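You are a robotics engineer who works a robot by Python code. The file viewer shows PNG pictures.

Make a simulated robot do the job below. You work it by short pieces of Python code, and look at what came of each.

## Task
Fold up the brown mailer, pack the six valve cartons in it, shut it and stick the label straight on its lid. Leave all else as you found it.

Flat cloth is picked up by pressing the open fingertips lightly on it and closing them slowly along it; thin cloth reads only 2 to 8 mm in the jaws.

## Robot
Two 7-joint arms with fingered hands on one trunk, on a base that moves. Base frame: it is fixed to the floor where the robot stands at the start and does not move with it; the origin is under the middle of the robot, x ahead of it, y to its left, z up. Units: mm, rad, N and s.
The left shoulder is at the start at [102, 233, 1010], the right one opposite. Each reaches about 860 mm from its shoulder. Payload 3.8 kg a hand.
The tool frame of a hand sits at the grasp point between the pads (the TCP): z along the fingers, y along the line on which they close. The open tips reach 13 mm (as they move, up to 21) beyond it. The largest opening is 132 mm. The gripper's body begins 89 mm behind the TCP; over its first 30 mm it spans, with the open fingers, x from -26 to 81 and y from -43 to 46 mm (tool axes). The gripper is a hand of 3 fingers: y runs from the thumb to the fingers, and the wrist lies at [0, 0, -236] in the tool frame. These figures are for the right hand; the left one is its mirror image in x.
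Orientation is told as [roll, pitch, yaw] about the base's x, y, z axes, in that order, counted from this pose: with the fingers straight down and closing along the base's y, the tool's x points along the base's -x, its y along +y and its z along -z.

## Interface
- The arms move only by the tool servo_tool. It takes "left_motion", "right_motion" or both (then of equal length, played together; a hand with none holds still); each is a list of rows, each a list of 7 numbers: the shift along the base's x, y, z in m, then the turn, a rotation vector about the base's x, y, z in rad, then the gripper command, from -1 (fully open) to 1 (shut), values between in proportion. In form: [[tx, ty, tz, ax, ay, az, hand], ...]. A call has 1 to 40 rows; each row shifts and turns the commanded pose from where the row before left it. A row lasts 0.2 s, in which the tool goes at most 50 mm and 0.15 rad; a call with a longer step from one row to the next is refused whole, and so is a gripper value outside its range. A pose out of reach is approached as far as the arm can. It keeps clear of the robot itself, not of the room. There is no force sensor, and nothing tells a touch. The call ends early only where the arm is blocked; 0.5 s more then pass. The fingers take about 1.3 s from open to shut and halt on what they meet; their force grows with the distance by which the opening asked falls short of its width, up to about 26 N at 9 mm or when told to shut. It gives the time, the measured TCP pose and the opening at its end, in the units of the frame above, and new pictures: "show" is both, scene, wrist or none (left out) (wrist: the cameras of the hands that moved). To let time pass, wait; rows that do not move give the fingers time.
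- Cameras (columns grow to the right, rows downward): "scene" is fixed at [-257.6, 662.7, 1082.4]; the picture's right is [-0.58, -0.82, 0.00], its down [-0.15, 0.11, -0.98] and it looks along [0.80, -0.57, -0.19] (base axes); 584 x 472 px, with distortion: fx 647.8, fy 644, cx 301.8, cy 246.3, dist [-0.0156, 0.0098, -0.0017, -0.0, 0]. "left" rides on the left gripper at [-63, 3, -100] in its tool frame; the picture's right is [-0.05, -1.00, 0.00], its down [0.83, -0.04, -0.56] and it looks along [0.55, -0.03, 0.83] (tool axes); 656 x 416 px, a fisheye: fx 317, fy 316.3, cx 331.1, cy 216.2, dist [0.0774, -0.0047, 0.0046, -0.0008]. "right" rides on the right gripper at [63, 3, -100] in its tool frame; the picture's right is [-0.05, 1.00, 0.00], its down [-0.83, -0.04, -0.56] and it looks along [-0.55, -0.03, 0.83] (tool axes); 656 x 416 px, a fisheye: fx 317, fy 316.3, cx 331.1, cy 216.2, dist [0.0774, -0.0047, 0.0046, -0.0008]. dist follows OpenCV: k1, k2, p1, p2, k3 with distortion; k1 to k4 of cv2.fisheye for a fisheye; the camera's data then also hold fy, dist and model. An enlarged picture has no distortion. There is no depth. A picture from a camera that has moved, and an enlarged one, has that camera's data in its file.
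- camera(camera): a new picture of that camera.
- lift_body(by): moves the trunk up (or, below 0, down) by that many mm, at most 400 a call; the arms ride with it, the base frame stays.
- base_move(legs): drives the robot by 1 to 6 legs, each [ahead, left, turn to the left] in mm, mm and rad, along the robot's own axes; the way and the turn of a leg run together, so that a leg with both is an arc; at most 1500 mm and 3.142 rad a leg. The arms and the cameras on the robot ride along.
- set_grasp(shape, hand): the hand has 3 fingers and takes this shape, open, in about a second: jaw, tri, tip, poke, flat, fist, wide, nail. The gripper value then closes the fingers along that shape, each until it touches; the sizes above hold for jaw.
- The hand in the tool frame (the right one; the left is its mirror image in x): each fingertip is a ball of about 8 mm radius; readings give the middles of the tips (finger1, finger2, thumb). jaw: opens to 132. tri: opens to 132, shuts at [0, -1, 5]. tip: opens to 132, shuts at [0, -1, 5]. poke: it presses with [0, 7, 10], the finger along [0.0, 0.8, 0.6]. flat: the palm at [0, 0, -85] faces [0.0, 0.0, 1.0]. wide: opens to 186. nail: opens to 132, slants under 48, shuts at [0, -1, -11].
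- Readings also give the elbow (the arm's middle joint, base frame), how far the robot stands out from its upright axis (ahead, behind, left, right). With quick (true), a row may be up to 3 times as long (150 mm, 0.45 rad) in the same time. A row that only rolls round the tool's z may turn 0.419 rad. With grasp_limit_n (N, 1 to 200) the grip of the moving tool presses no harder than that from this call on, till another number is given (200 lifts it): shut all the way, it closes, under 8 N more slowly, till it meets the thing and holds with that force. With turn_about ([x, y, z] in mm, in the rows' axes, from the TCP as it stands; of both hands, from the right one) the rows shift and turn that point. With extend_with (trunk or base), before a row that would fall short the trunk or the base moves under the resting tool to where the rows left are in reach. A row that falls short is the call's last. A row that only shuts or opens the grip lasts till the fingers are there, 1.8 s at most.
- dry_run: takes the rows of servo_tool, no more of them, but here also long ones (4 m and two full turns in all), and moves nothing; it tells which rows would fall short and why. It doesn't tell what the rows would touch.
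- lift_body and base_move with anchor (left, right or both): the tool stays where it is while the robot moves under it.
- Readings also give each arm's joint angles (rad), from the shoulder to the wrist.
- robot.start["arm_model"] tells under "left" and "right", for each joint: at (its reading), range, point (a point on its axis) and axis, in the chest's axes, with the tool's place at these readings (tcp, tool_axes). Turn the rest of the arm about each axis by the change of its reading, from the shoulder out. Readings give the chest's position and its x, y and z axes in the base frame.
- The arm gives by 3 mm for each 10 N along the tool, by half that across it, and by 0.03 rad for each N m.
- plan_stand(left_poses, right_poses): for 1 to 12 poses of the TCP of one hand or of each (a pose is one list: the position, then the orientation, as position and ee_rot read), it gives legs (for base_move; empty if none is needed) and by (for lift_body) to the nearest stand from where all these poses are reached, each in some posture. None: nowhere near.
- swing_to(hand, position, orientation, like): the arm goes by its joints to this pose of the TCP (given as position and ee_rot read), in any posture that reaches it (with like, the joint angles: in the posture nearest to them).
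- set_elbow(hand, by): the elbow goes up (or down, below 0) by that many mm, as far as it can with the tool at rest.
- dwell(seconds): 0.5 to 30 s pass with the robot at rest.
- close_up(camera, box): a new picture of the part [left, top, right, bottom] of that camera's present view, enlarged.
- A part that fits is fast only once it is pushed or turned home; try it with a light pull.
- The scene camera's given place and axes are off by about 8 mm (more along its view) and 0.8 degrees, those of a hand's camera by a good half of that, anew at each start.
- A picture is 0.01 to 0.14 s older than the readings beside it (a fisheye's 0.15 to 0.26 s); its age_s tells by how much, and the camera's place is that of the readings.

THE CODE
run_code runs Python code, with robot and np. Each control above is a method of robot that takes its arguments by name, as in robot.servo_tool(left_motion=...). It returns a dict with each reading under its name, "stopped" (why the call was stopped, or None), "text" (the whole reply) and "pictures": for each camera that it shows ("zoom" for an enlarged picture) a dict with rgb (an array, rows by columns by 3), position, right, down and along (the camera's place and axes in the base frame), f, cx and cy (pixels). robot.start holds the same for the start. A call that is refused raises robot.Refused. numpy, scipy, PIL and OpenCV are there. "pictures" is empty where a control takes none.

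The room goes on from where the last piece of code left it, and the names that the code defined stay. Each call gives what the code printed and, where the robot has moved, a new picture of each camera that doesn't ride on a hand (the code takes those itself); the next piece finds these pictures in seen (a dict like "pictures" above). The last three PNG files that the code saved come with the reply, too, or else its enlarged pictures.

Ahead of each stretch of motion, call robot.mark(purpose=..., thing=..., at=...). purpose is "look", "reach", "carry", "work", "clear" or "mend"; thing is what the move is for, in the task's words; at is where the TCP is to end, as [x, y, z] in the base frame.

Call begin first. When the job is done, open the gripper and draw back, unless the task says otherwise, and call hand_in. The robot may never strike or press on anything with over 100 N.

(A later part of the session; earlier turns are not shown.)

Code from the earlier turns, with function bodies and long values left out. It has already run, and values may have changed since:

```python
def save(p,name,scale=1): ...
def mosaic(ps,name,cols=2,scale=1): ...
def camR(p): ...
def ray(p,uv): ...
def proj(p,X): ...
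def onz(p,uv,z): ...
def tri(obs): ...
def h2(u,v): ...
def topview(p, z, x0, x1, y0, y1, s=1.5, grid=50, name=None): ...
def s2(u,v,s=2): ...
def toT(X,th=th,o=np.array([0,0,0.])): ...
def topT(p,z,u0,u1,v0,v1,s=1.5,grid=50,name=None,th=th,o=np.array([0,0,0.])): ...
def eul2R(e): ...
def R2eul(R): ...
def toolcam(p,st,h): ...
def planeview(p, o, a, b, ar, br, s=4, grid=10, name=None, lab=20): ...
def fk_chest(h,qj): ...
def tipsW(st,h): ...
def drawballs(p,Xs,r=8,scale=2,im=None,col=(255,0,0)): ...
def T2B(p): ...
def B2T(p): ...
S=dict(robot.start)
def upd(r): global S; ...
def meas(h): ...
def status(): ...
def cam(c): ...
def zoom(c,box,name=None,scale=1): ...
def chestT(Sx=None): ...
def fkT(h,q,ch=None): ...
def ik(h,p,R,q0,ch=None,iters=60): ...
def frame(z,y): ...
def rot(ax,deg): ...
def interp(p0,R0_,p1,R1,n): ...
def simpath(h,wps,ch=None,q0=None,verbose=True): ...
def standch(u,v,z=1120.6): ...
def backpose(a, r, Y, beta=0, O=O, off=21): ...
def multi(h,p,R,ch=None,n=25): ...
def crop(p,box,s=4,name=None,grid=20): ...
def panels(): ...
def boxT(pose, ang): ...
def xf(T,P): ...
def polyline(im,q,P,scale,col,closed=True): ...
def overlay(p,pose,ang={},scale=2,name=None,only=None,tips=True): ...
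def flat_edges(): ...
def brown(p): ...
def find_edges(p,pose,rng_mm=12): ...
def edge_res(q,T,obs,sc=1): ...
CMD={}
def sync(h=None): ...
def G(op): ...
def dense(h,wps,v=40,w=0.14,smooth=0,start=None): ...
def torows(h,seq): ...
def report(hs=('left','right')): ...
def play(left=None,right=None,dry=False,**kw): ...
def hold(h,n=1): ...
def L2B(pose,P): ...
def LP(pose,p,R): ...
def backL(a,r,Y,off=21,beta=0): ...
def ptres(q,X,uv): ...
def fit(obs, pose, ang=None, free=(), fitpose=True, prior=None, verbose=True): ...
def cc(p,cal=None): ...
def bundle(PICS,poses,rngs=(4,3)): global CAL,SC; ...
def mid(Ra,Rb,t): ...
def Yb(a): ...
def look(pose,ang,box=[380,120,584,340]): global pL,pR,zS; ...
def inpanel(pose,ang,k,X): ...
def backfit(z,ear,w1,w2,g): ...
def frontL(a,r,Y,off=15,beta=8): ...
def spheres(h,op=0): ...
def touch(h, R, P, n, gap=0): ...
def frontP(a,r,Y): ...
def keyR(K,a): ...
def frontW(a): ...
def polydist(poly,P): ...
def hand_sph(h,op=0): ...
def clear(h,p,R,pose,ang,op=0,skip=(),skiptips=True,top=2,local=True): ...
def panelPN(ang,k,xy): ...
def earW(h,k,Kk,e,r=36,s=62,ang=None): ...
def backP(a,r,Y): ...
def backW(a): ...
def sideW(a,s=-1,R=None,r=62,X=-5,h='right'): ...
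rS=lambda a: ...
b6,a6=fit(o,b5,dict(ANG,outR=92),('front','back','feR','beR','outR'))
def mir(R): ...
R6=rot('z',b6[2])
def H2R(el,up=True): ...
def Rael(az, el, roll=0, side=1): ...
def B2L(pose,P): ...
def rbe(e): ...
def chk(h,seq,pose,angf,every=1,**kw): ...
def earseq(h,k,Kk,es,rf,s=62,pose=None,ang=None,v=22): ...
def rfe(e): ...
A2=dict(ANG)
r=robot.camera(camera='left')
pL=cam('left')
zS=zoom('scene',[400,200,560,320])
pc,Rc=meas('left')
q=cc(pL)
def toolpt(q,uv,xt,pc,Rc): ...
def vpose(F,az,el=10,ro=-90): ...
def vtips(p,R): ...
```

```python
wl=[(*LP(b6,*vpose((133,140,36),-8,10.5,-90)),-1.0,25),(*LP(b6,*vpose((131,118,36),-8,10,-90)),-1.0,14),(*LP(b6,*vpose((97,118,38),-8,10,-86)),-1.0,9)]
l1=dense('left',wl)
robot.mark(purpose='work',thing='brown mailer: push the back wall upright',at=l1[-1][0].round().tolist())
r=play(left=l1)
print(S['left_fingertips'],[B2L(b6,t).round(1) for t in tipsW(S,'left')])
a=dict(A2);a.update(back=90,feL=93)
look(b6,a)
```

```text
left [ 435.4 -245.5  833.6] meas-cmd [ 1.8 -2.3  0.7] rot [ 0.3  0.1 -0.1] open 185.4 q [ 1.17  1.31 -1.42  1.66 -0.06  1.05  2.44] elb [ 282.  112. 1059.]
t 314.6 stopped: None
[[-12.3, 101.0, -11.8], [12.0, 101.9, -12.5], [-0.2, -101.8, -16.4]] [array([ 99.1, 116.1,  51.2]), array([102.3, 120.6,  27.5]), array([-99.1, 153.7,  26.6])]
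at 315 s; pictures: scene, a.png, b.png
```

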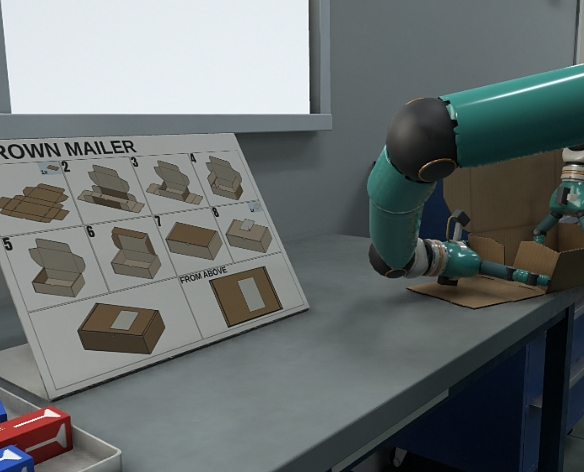

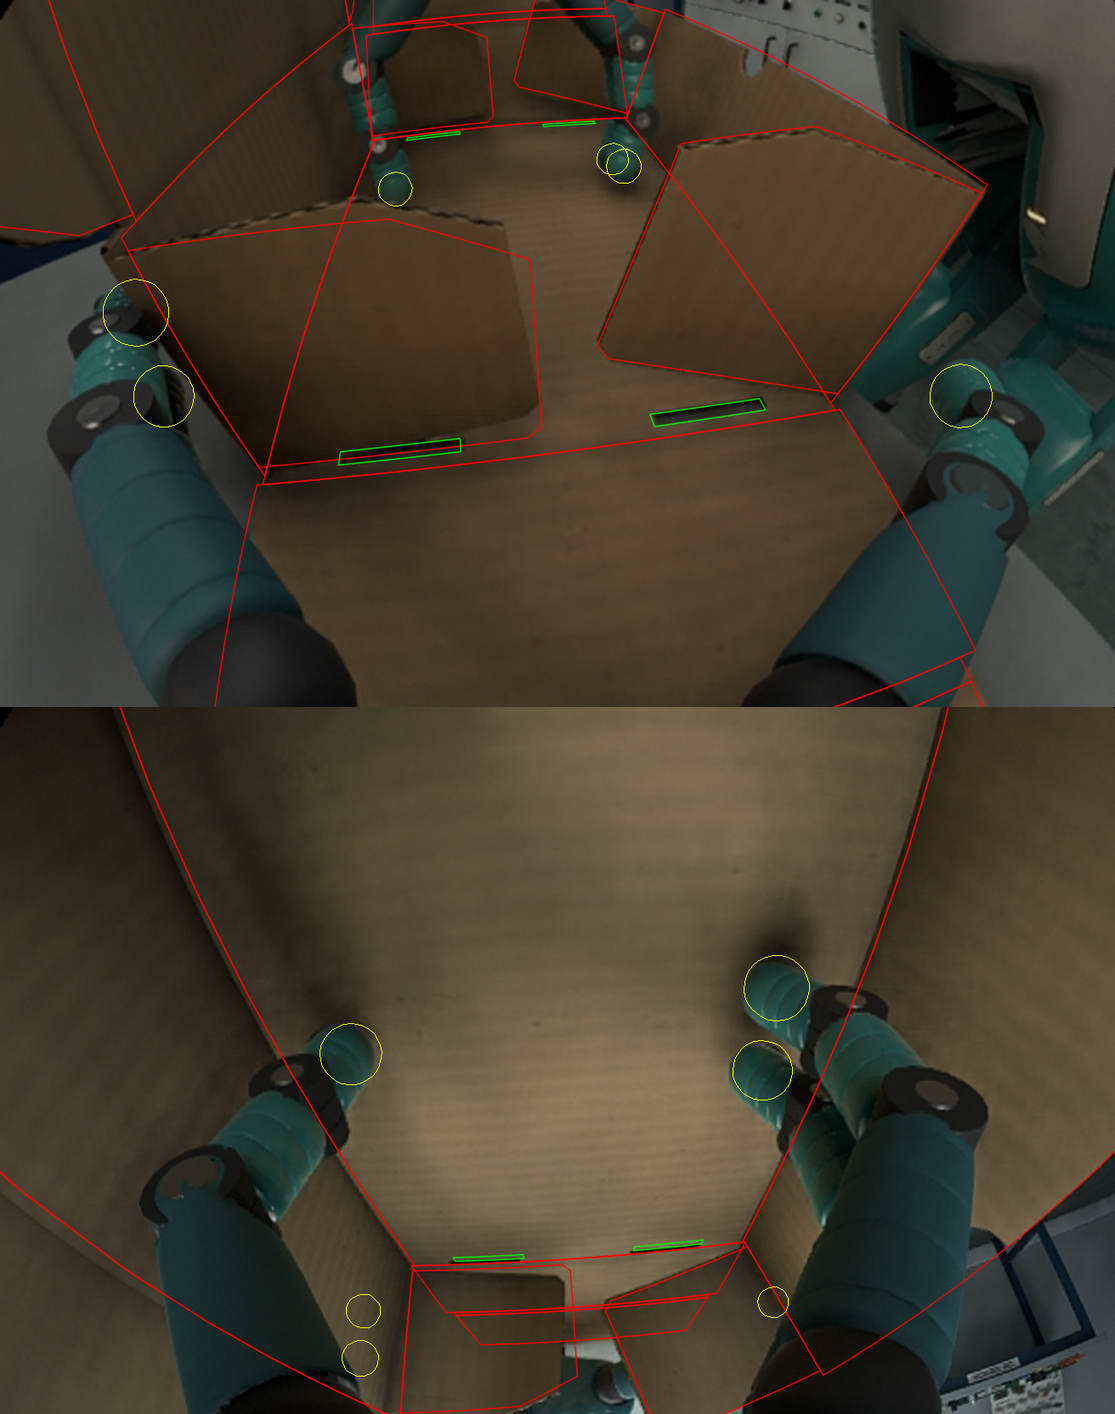

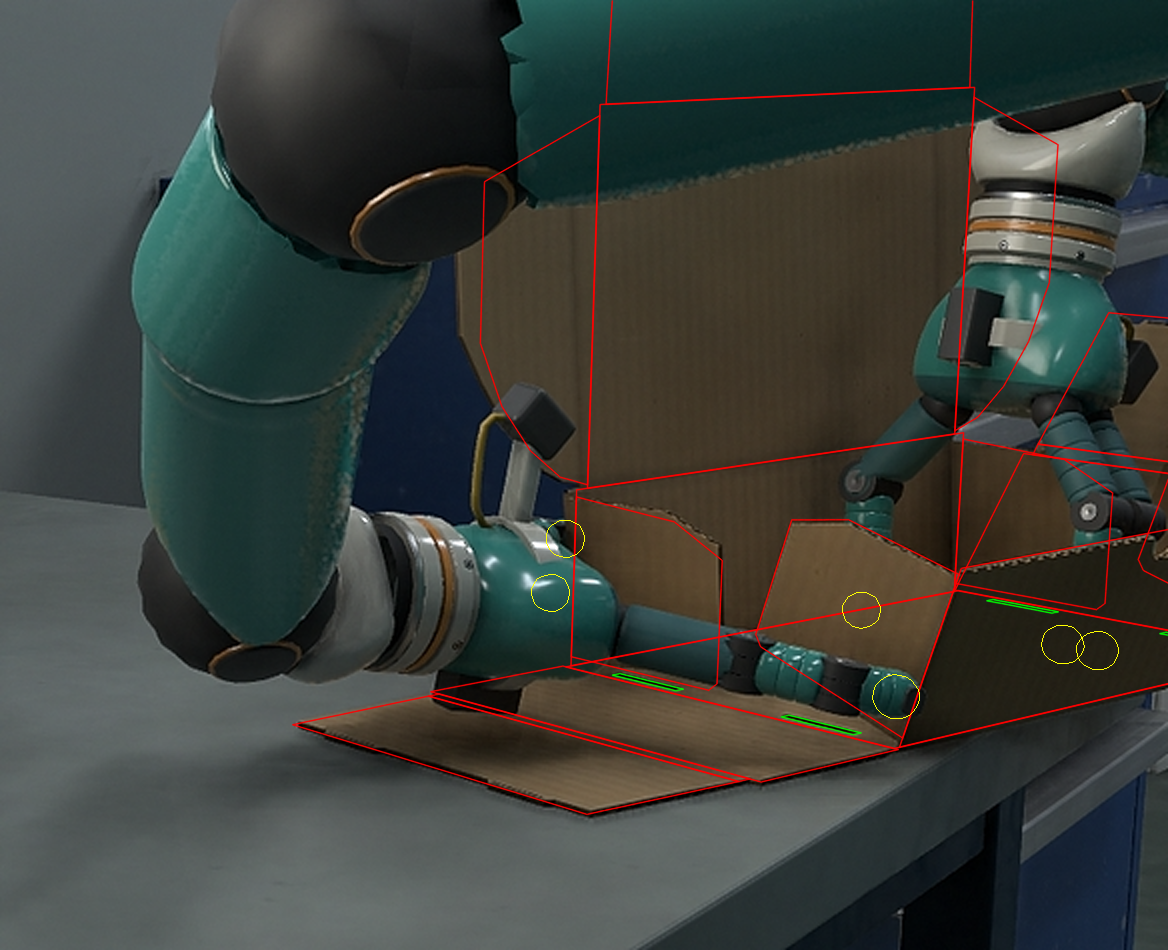

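```python
wl=[(*LP(b6,*vpose((92,118,38),-6,10,-86)),-1.0,6),(*LP(b6,*vpose((92.5,118,38),-3.5,10,-86)),-1.0,6),(*LP(b6,*vpose((94,118,38),-1,10,-86.5)),-1.0,4),(*LP(b6,*vpose((97,117.5,36),1.7,10,-89)),-1.0,3)]
l1=dense('left',wl);print(len(l1))
robot.mark(purpose='work',thing='brown mailer: hold front and back walls upright',at=l1[-1][0].round().tolist())
r=play(left=l1)
print(S['left_fingertips'],[B2L(b6,t).round(1) for t in tipsW(S,'left')])
a=dict(A2);a.update(back=90,front=90,feL=93)
look(b6,a)
```

```text
8
left [ 432.1 -261.8  836.8] meas-cmd [-0.8 -0.3  0.8] rot [-0.2 -0.1 -0.2] open 185.8 q [ 1.09  1.36 -1.38  1.82  0.06  0.82  2.41] elb [ 262.  128. 1059.]
t 316.6 stopped: None
[[-12.6, 102.8, -13.4], [12.0, 101.9, -12.5], [-0.2, -101.8, -16.4]] [array([ 98.7, 119.2,  50.1]), array([ 98.2, 122.5,  25.7]), array([-105.7,  119.4,   34.6])]
at 317 s; pictures: scene, a.png, b.png
```

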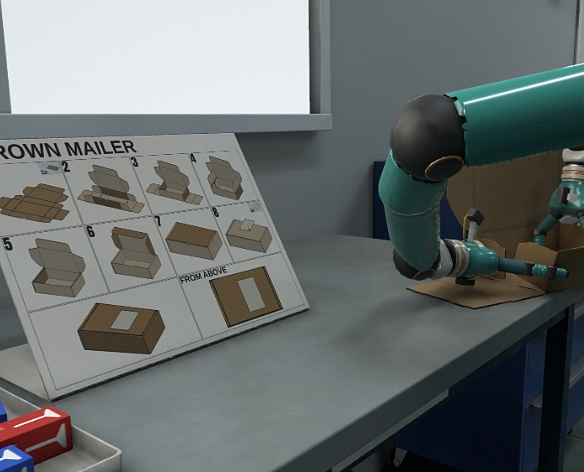

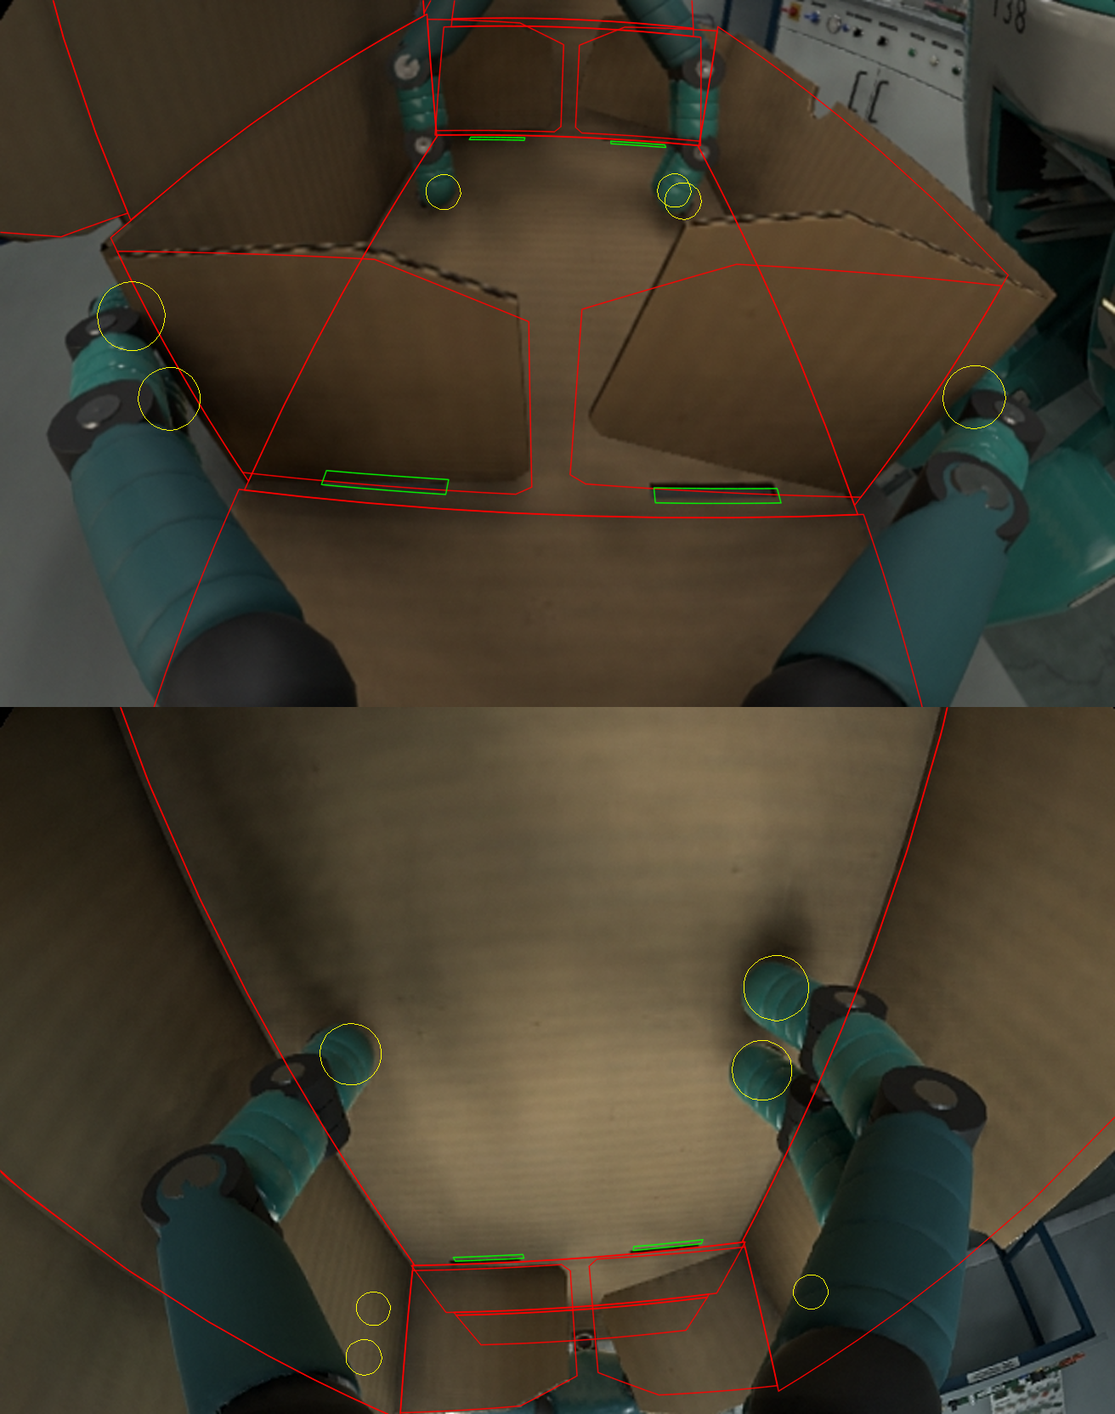

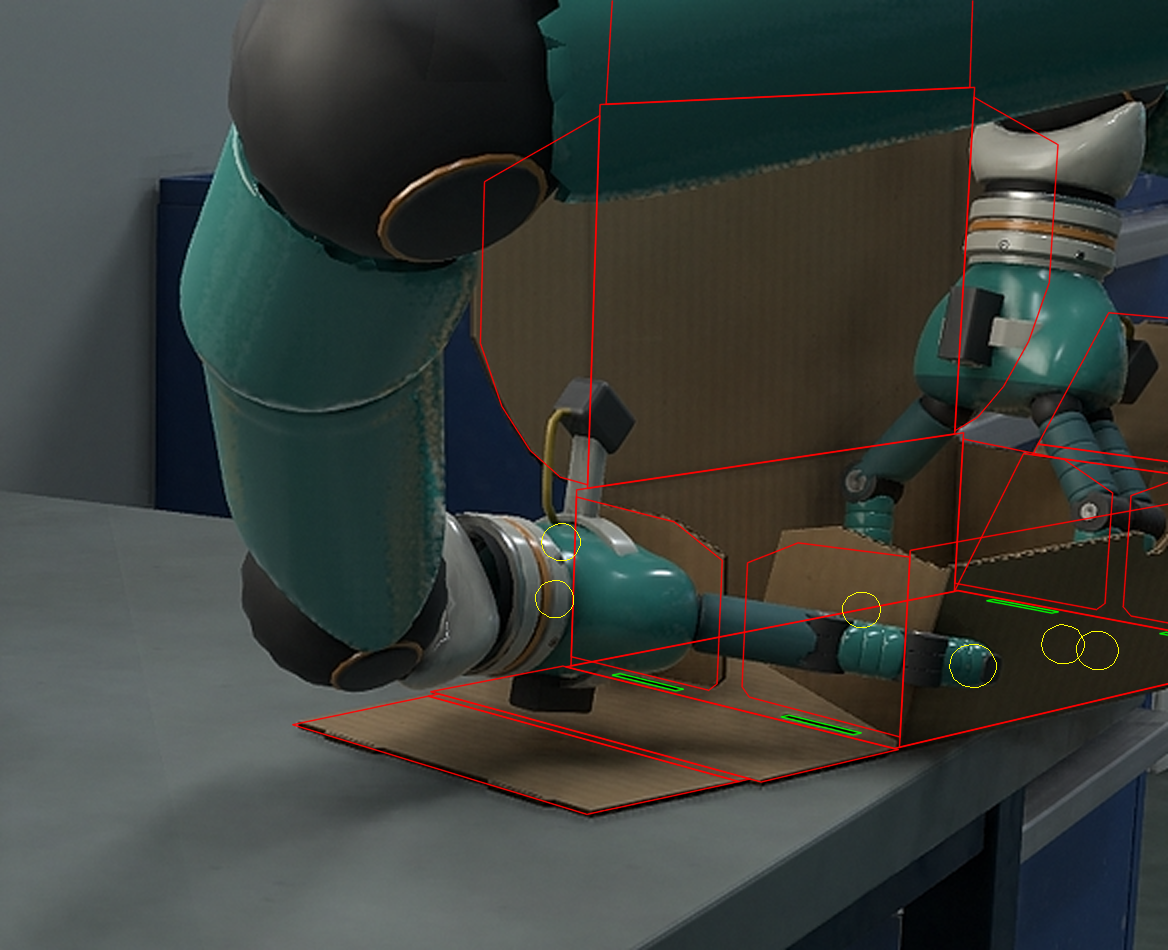

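```python
p,R,g=CMD['left']
l1=dense('left',[(p+R6@np.array([3.2,0,0]),R,-0.89)])
l1+= [l1[-1]]
robot.mark(purpose='work',thing='brown mailer: hold front and back walls upright',at=l1[-1][0].round().tolist())
r=play(left=l1)
print(S['left_fingertips'],[B2L(b6,t).round(1) for t in tipsW(S,'left')])
a=dict(A2);a.update(back=90,front=90,feL=93)
look(b6,a)
```

```text
left [ 435.4 -260.1  837.1] meas-cmd [-0.7  1.6  1.1] rot [-0.1 -0.   0. ] open 177.4 q [ 1.09  1.36 -1.38  1.81  0.06  0.82  2.41] elb [ 263.  127. 1065.]
t 317.5 stopped: None
[[-13.2, 91.9, -6.0], [11.6, 90.4, -5.5], [0.0, -90.8, -7.8]] [array([ 91.2, 113.6,  49.5]), array([ 90. , 117.4,  24.9]), array([-91.3, 112.8,  33.5])]
at 317 s; pictures: scene, a.png, b.png
```

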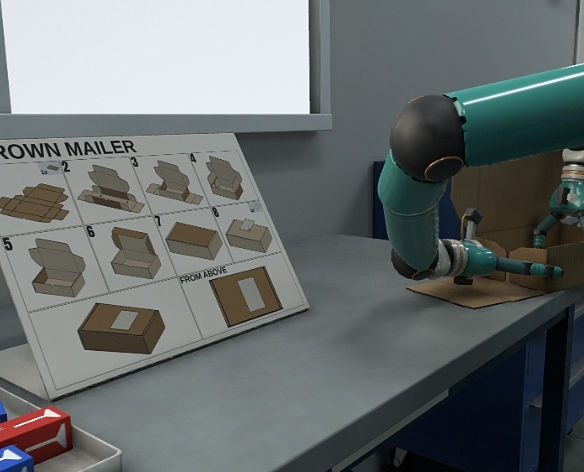

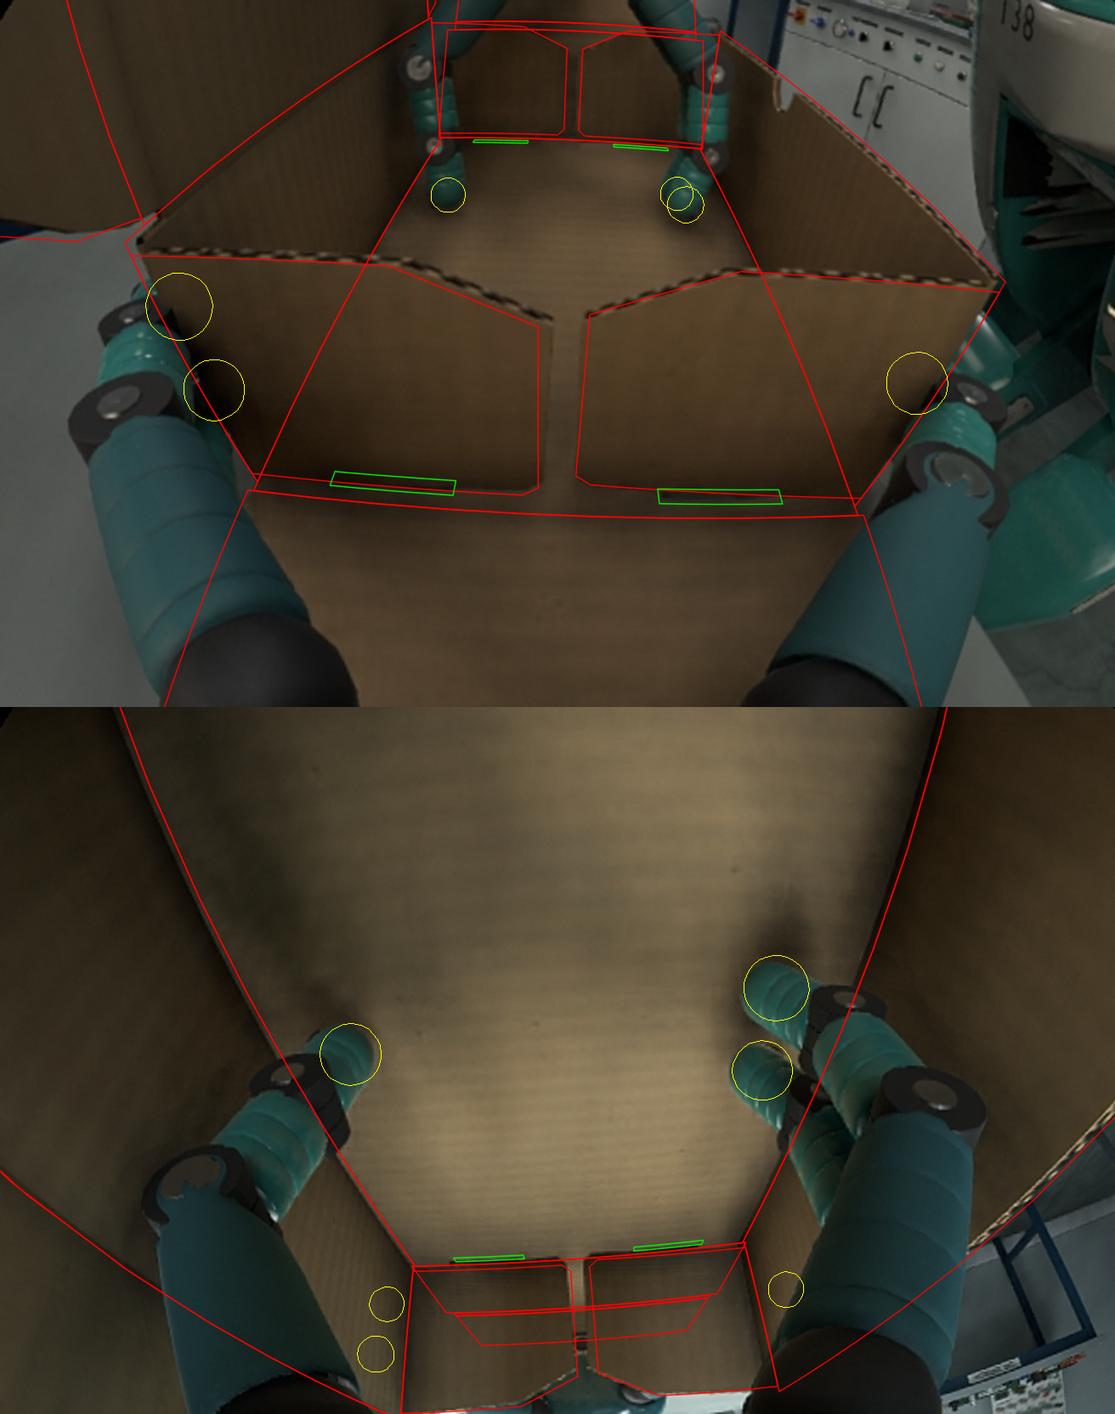

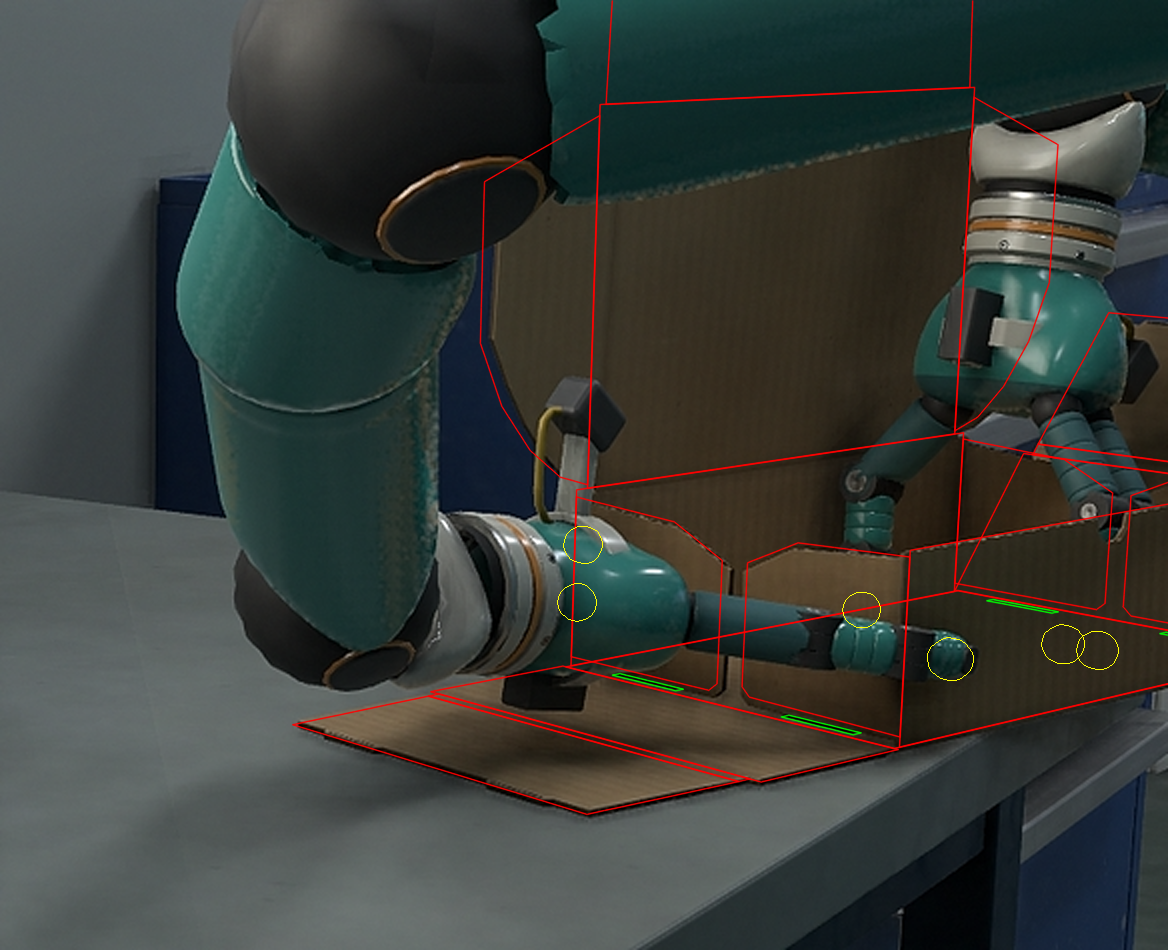

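```python
upd(robot.dwell(seconds=0.5));report()
print(S['left_fingertips'])
pL=cam('left');zL=zoom('left',[230,0,450,140]);overlay(zL,b6,a,name='a.png',tips=False)
zS=zoom('scene',[440,170,584,300]);overlay(zS,b6,a,name='b.png');
```

```text
left [ 436.8 -262.2  837.9] meas-cmd [ 0.7 -0.5  1.9] rot [-0.1 -0.  -0.1] open 176.8 q [ 1.1   1.35 -1.38  1.81  0.06  0.82  2.41] elb [ 265.  127. 1062.]
right [ 430.9 -395.   818.2] meas-cmd [3.4 0.4 6.9] rot [0.1 0.4 0.3] open 89.9 q [ 1.38  0.73 -1.04  2.04 -1.86  1.5   1.57] elb [ 393. -746. 1006.]
t 318.0 stopped: None
[[-11.8, 94.7, -7.4], [11.3, 93.3, -6.5], [-0.8, -94.4, -10.4]]
at 318 s; pictures: scene, a.png, b.png
```

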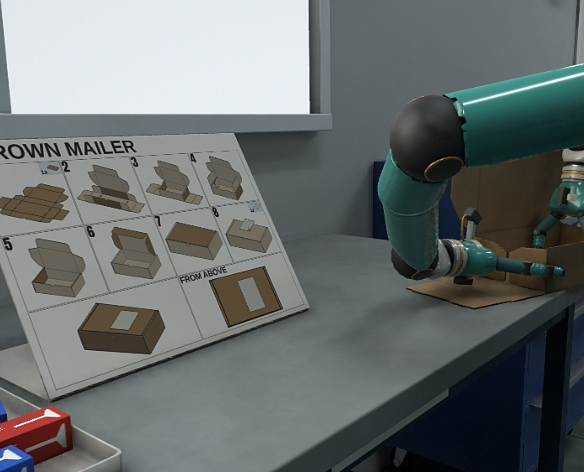

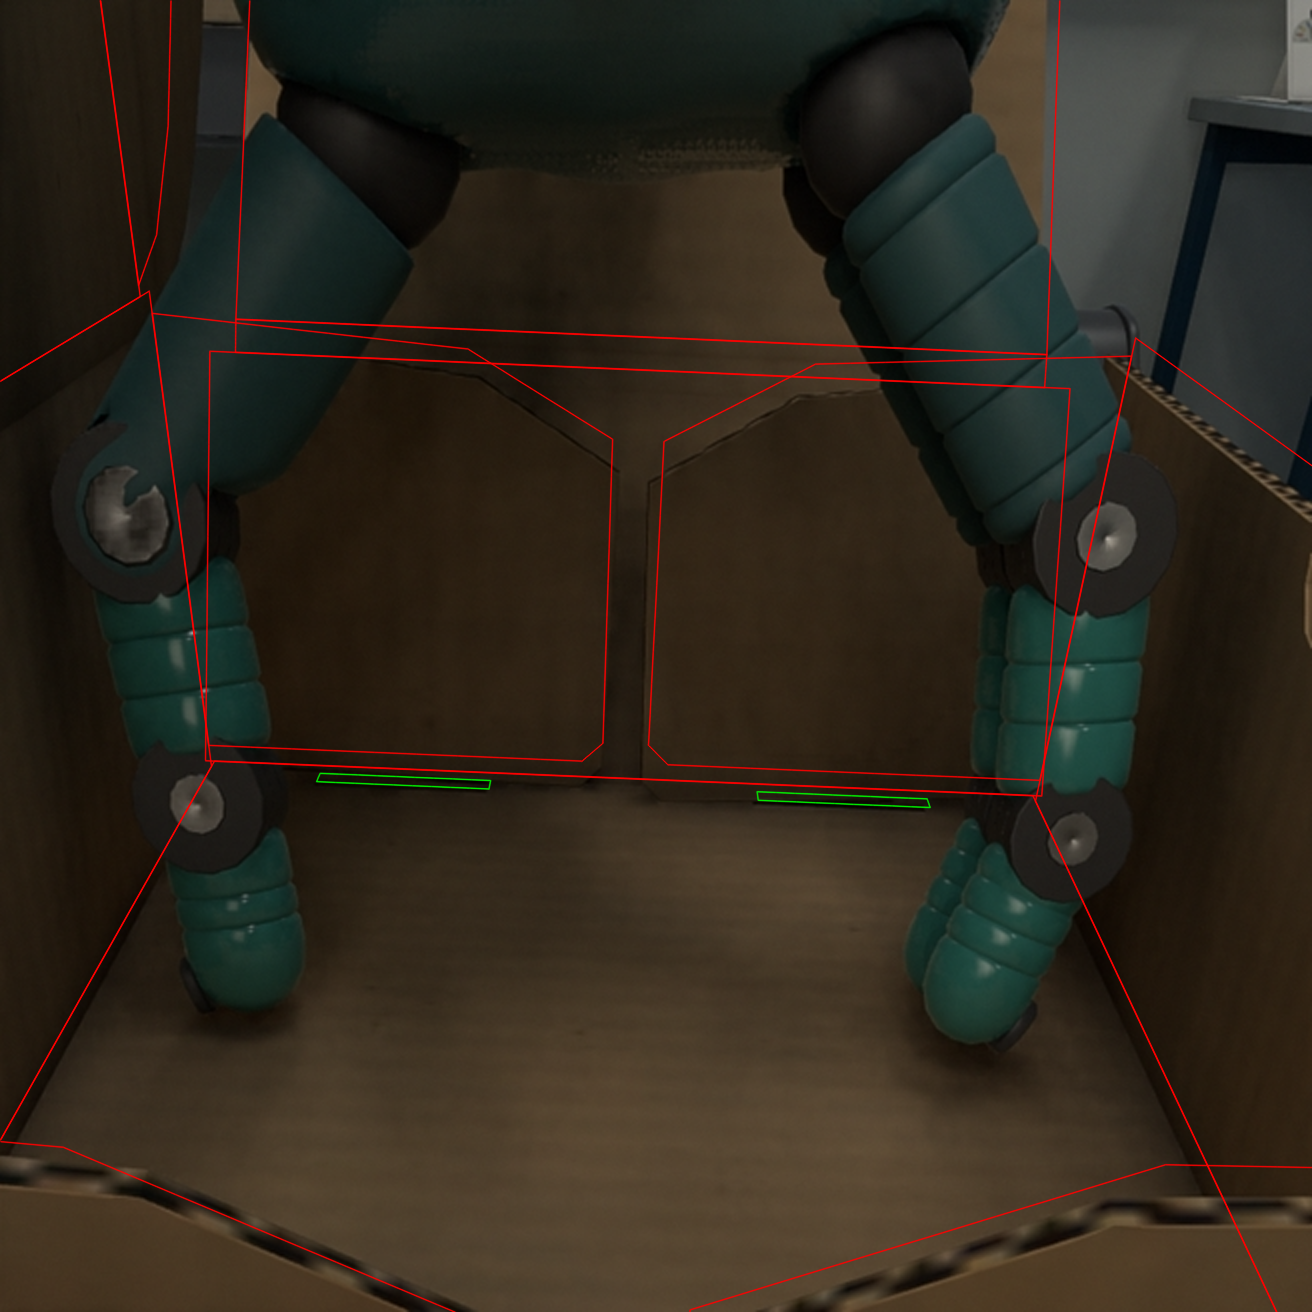

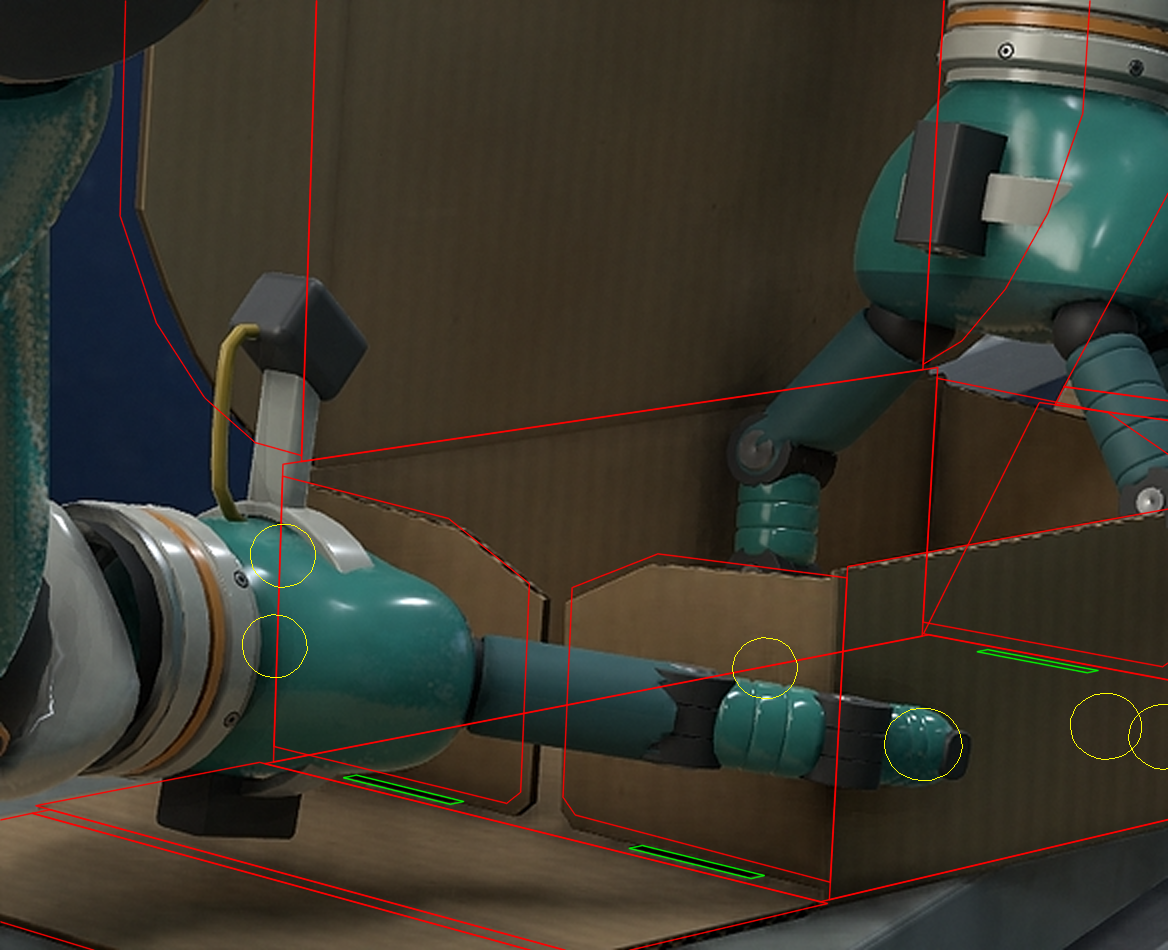

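```python
p,R,g=CMD['left']
l1=dense('left',[(p+R6@np.array([0.8,0,0]),R,-0.935)])
l1+= [l1[-1]]*3
robot.mark(purpose='work',thing='brown mailer: hold front and back walls just upright',at=l1[-1][0].round().tolist())
r=play(left=l1)
print(S['left_fingertips'],[B2L(b6,t).round(1) for t in tipsW(S,'left')])
a=dict(A2);a.update(back=90,front=90,feL=93)
pL=cam('left');overlay(pL,b6,a,name='a.png',tips=False)
zS=zoom('scene',[440,170,584,300]);overlay(zS,b6,a,name='b.png');
```

```text
left [ 436.5 -262.5  837.6] meas-cmd [-0.4 -0.8  1.6] rot [-0.1 -0.   0. ] open 179.0 q [ 1.1   1.35 -1.38  1.81  0.06  0.82  2.41] elb [ 265.  127. 1062.]
t 319.5 stopped: None
[[-12.3, 96.5, -8.9], [12.1, 93.3, -6.5], [0.2, -97.3, -11.5]] [array([ 96.9, 114.4,  49.7]), array([ 94.1, 116.2,  25.2]), array([-96.7, 113.9,  34.3])]
at 319 s; pictures: scene, a.png, b.png
```

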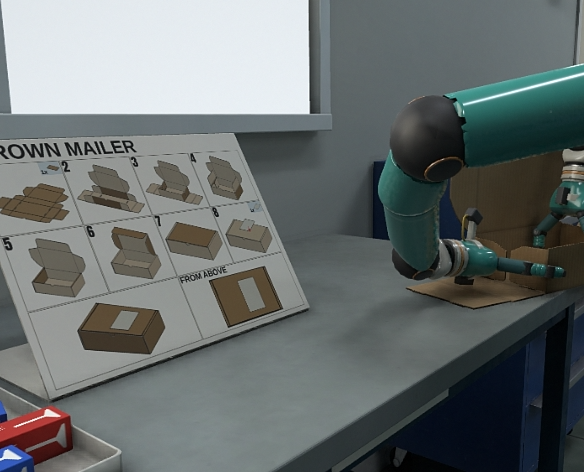

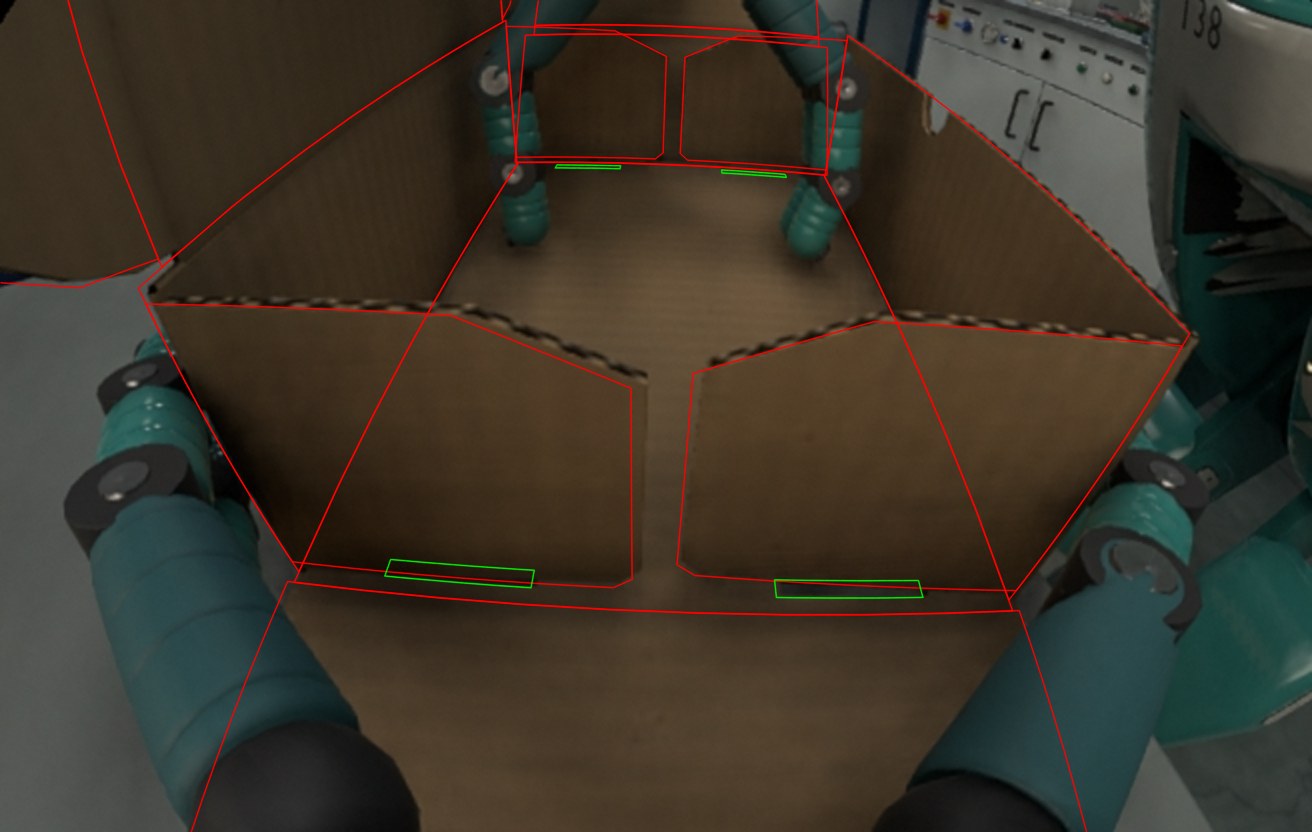

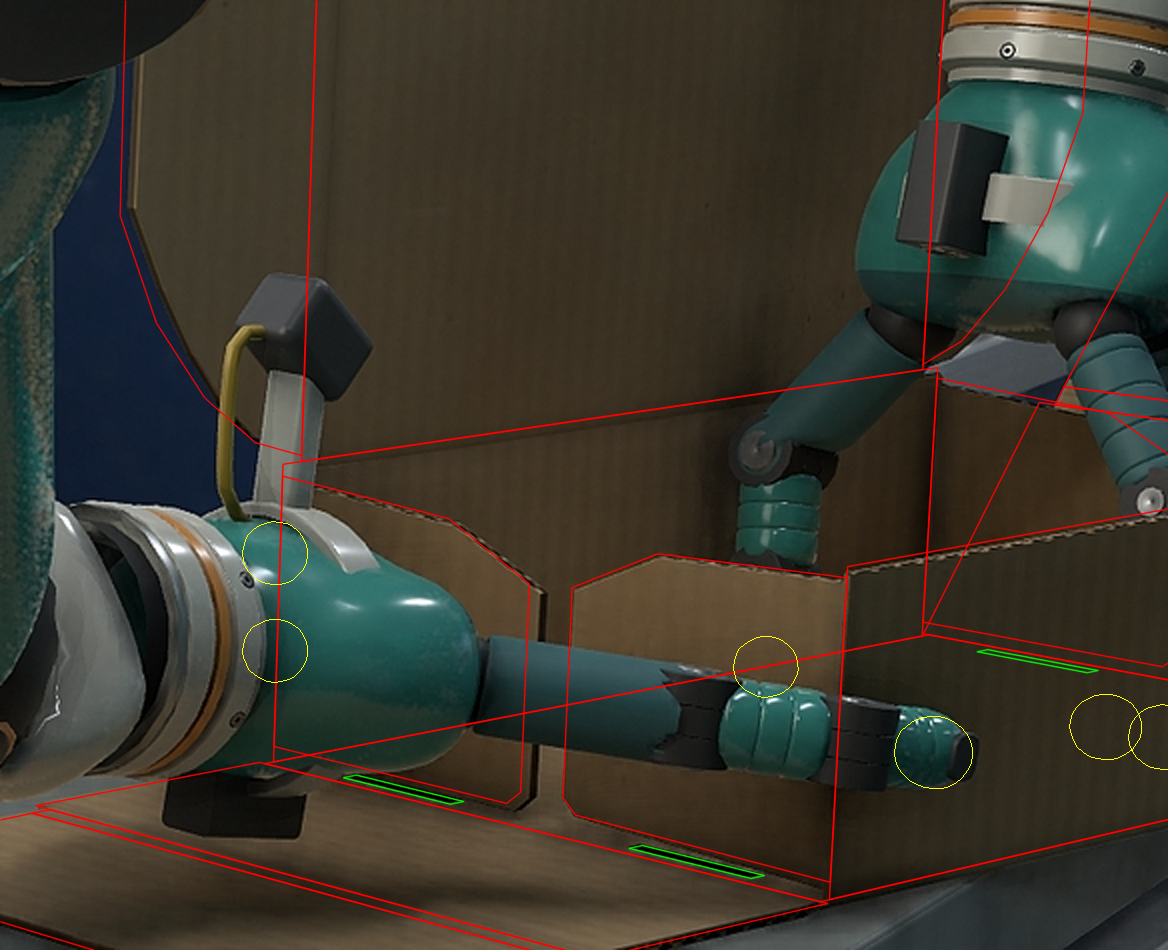

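```python
p,R,g=CMD['left']
l1=dense('left',[(p+R6@np.array([1.6,0,0]),R,-0.955)])
l1+= [l1[-1]]*4
robot.mark(purpose='work',thing='brown mailer: hold front and back walls just upright',at=l1[-1][0].round().tolist())
r=play(left=l1)
print(S['left_fingertips'],[B2L(b6,t).round(1) for t in tipsW(S,'left')])
pL=cam('left');overlay(pL,b6,a,name='a.png',tips=False)
zS=zoom('scene',[440,170,584,300]);overlay(zS,b6,a,name='b.png');
```

```text
left [ 438.8 -262.4  836.9] meas-cmd [ 0.3 -0.6  0.9] rot [-0.1 -0.   0.1] open 181.1 q [ 1.1   1.35 -1.38  1.81  0.06  0.82  2.42] elb [ 262.  124. 1058.]
t 321.0 stopped: None
[[-12.3, 98.2, -9.9], [11.8, 95.7, -8.3], [0.5, -96.6, -12.6]] [array([100.9, 115.8,  49.1]), array([ 98.7, 118.3,  25.1]), array([-93.7, 115.2,  33.6])]
at 321 s; pictures: scene, a.png, b.png
```

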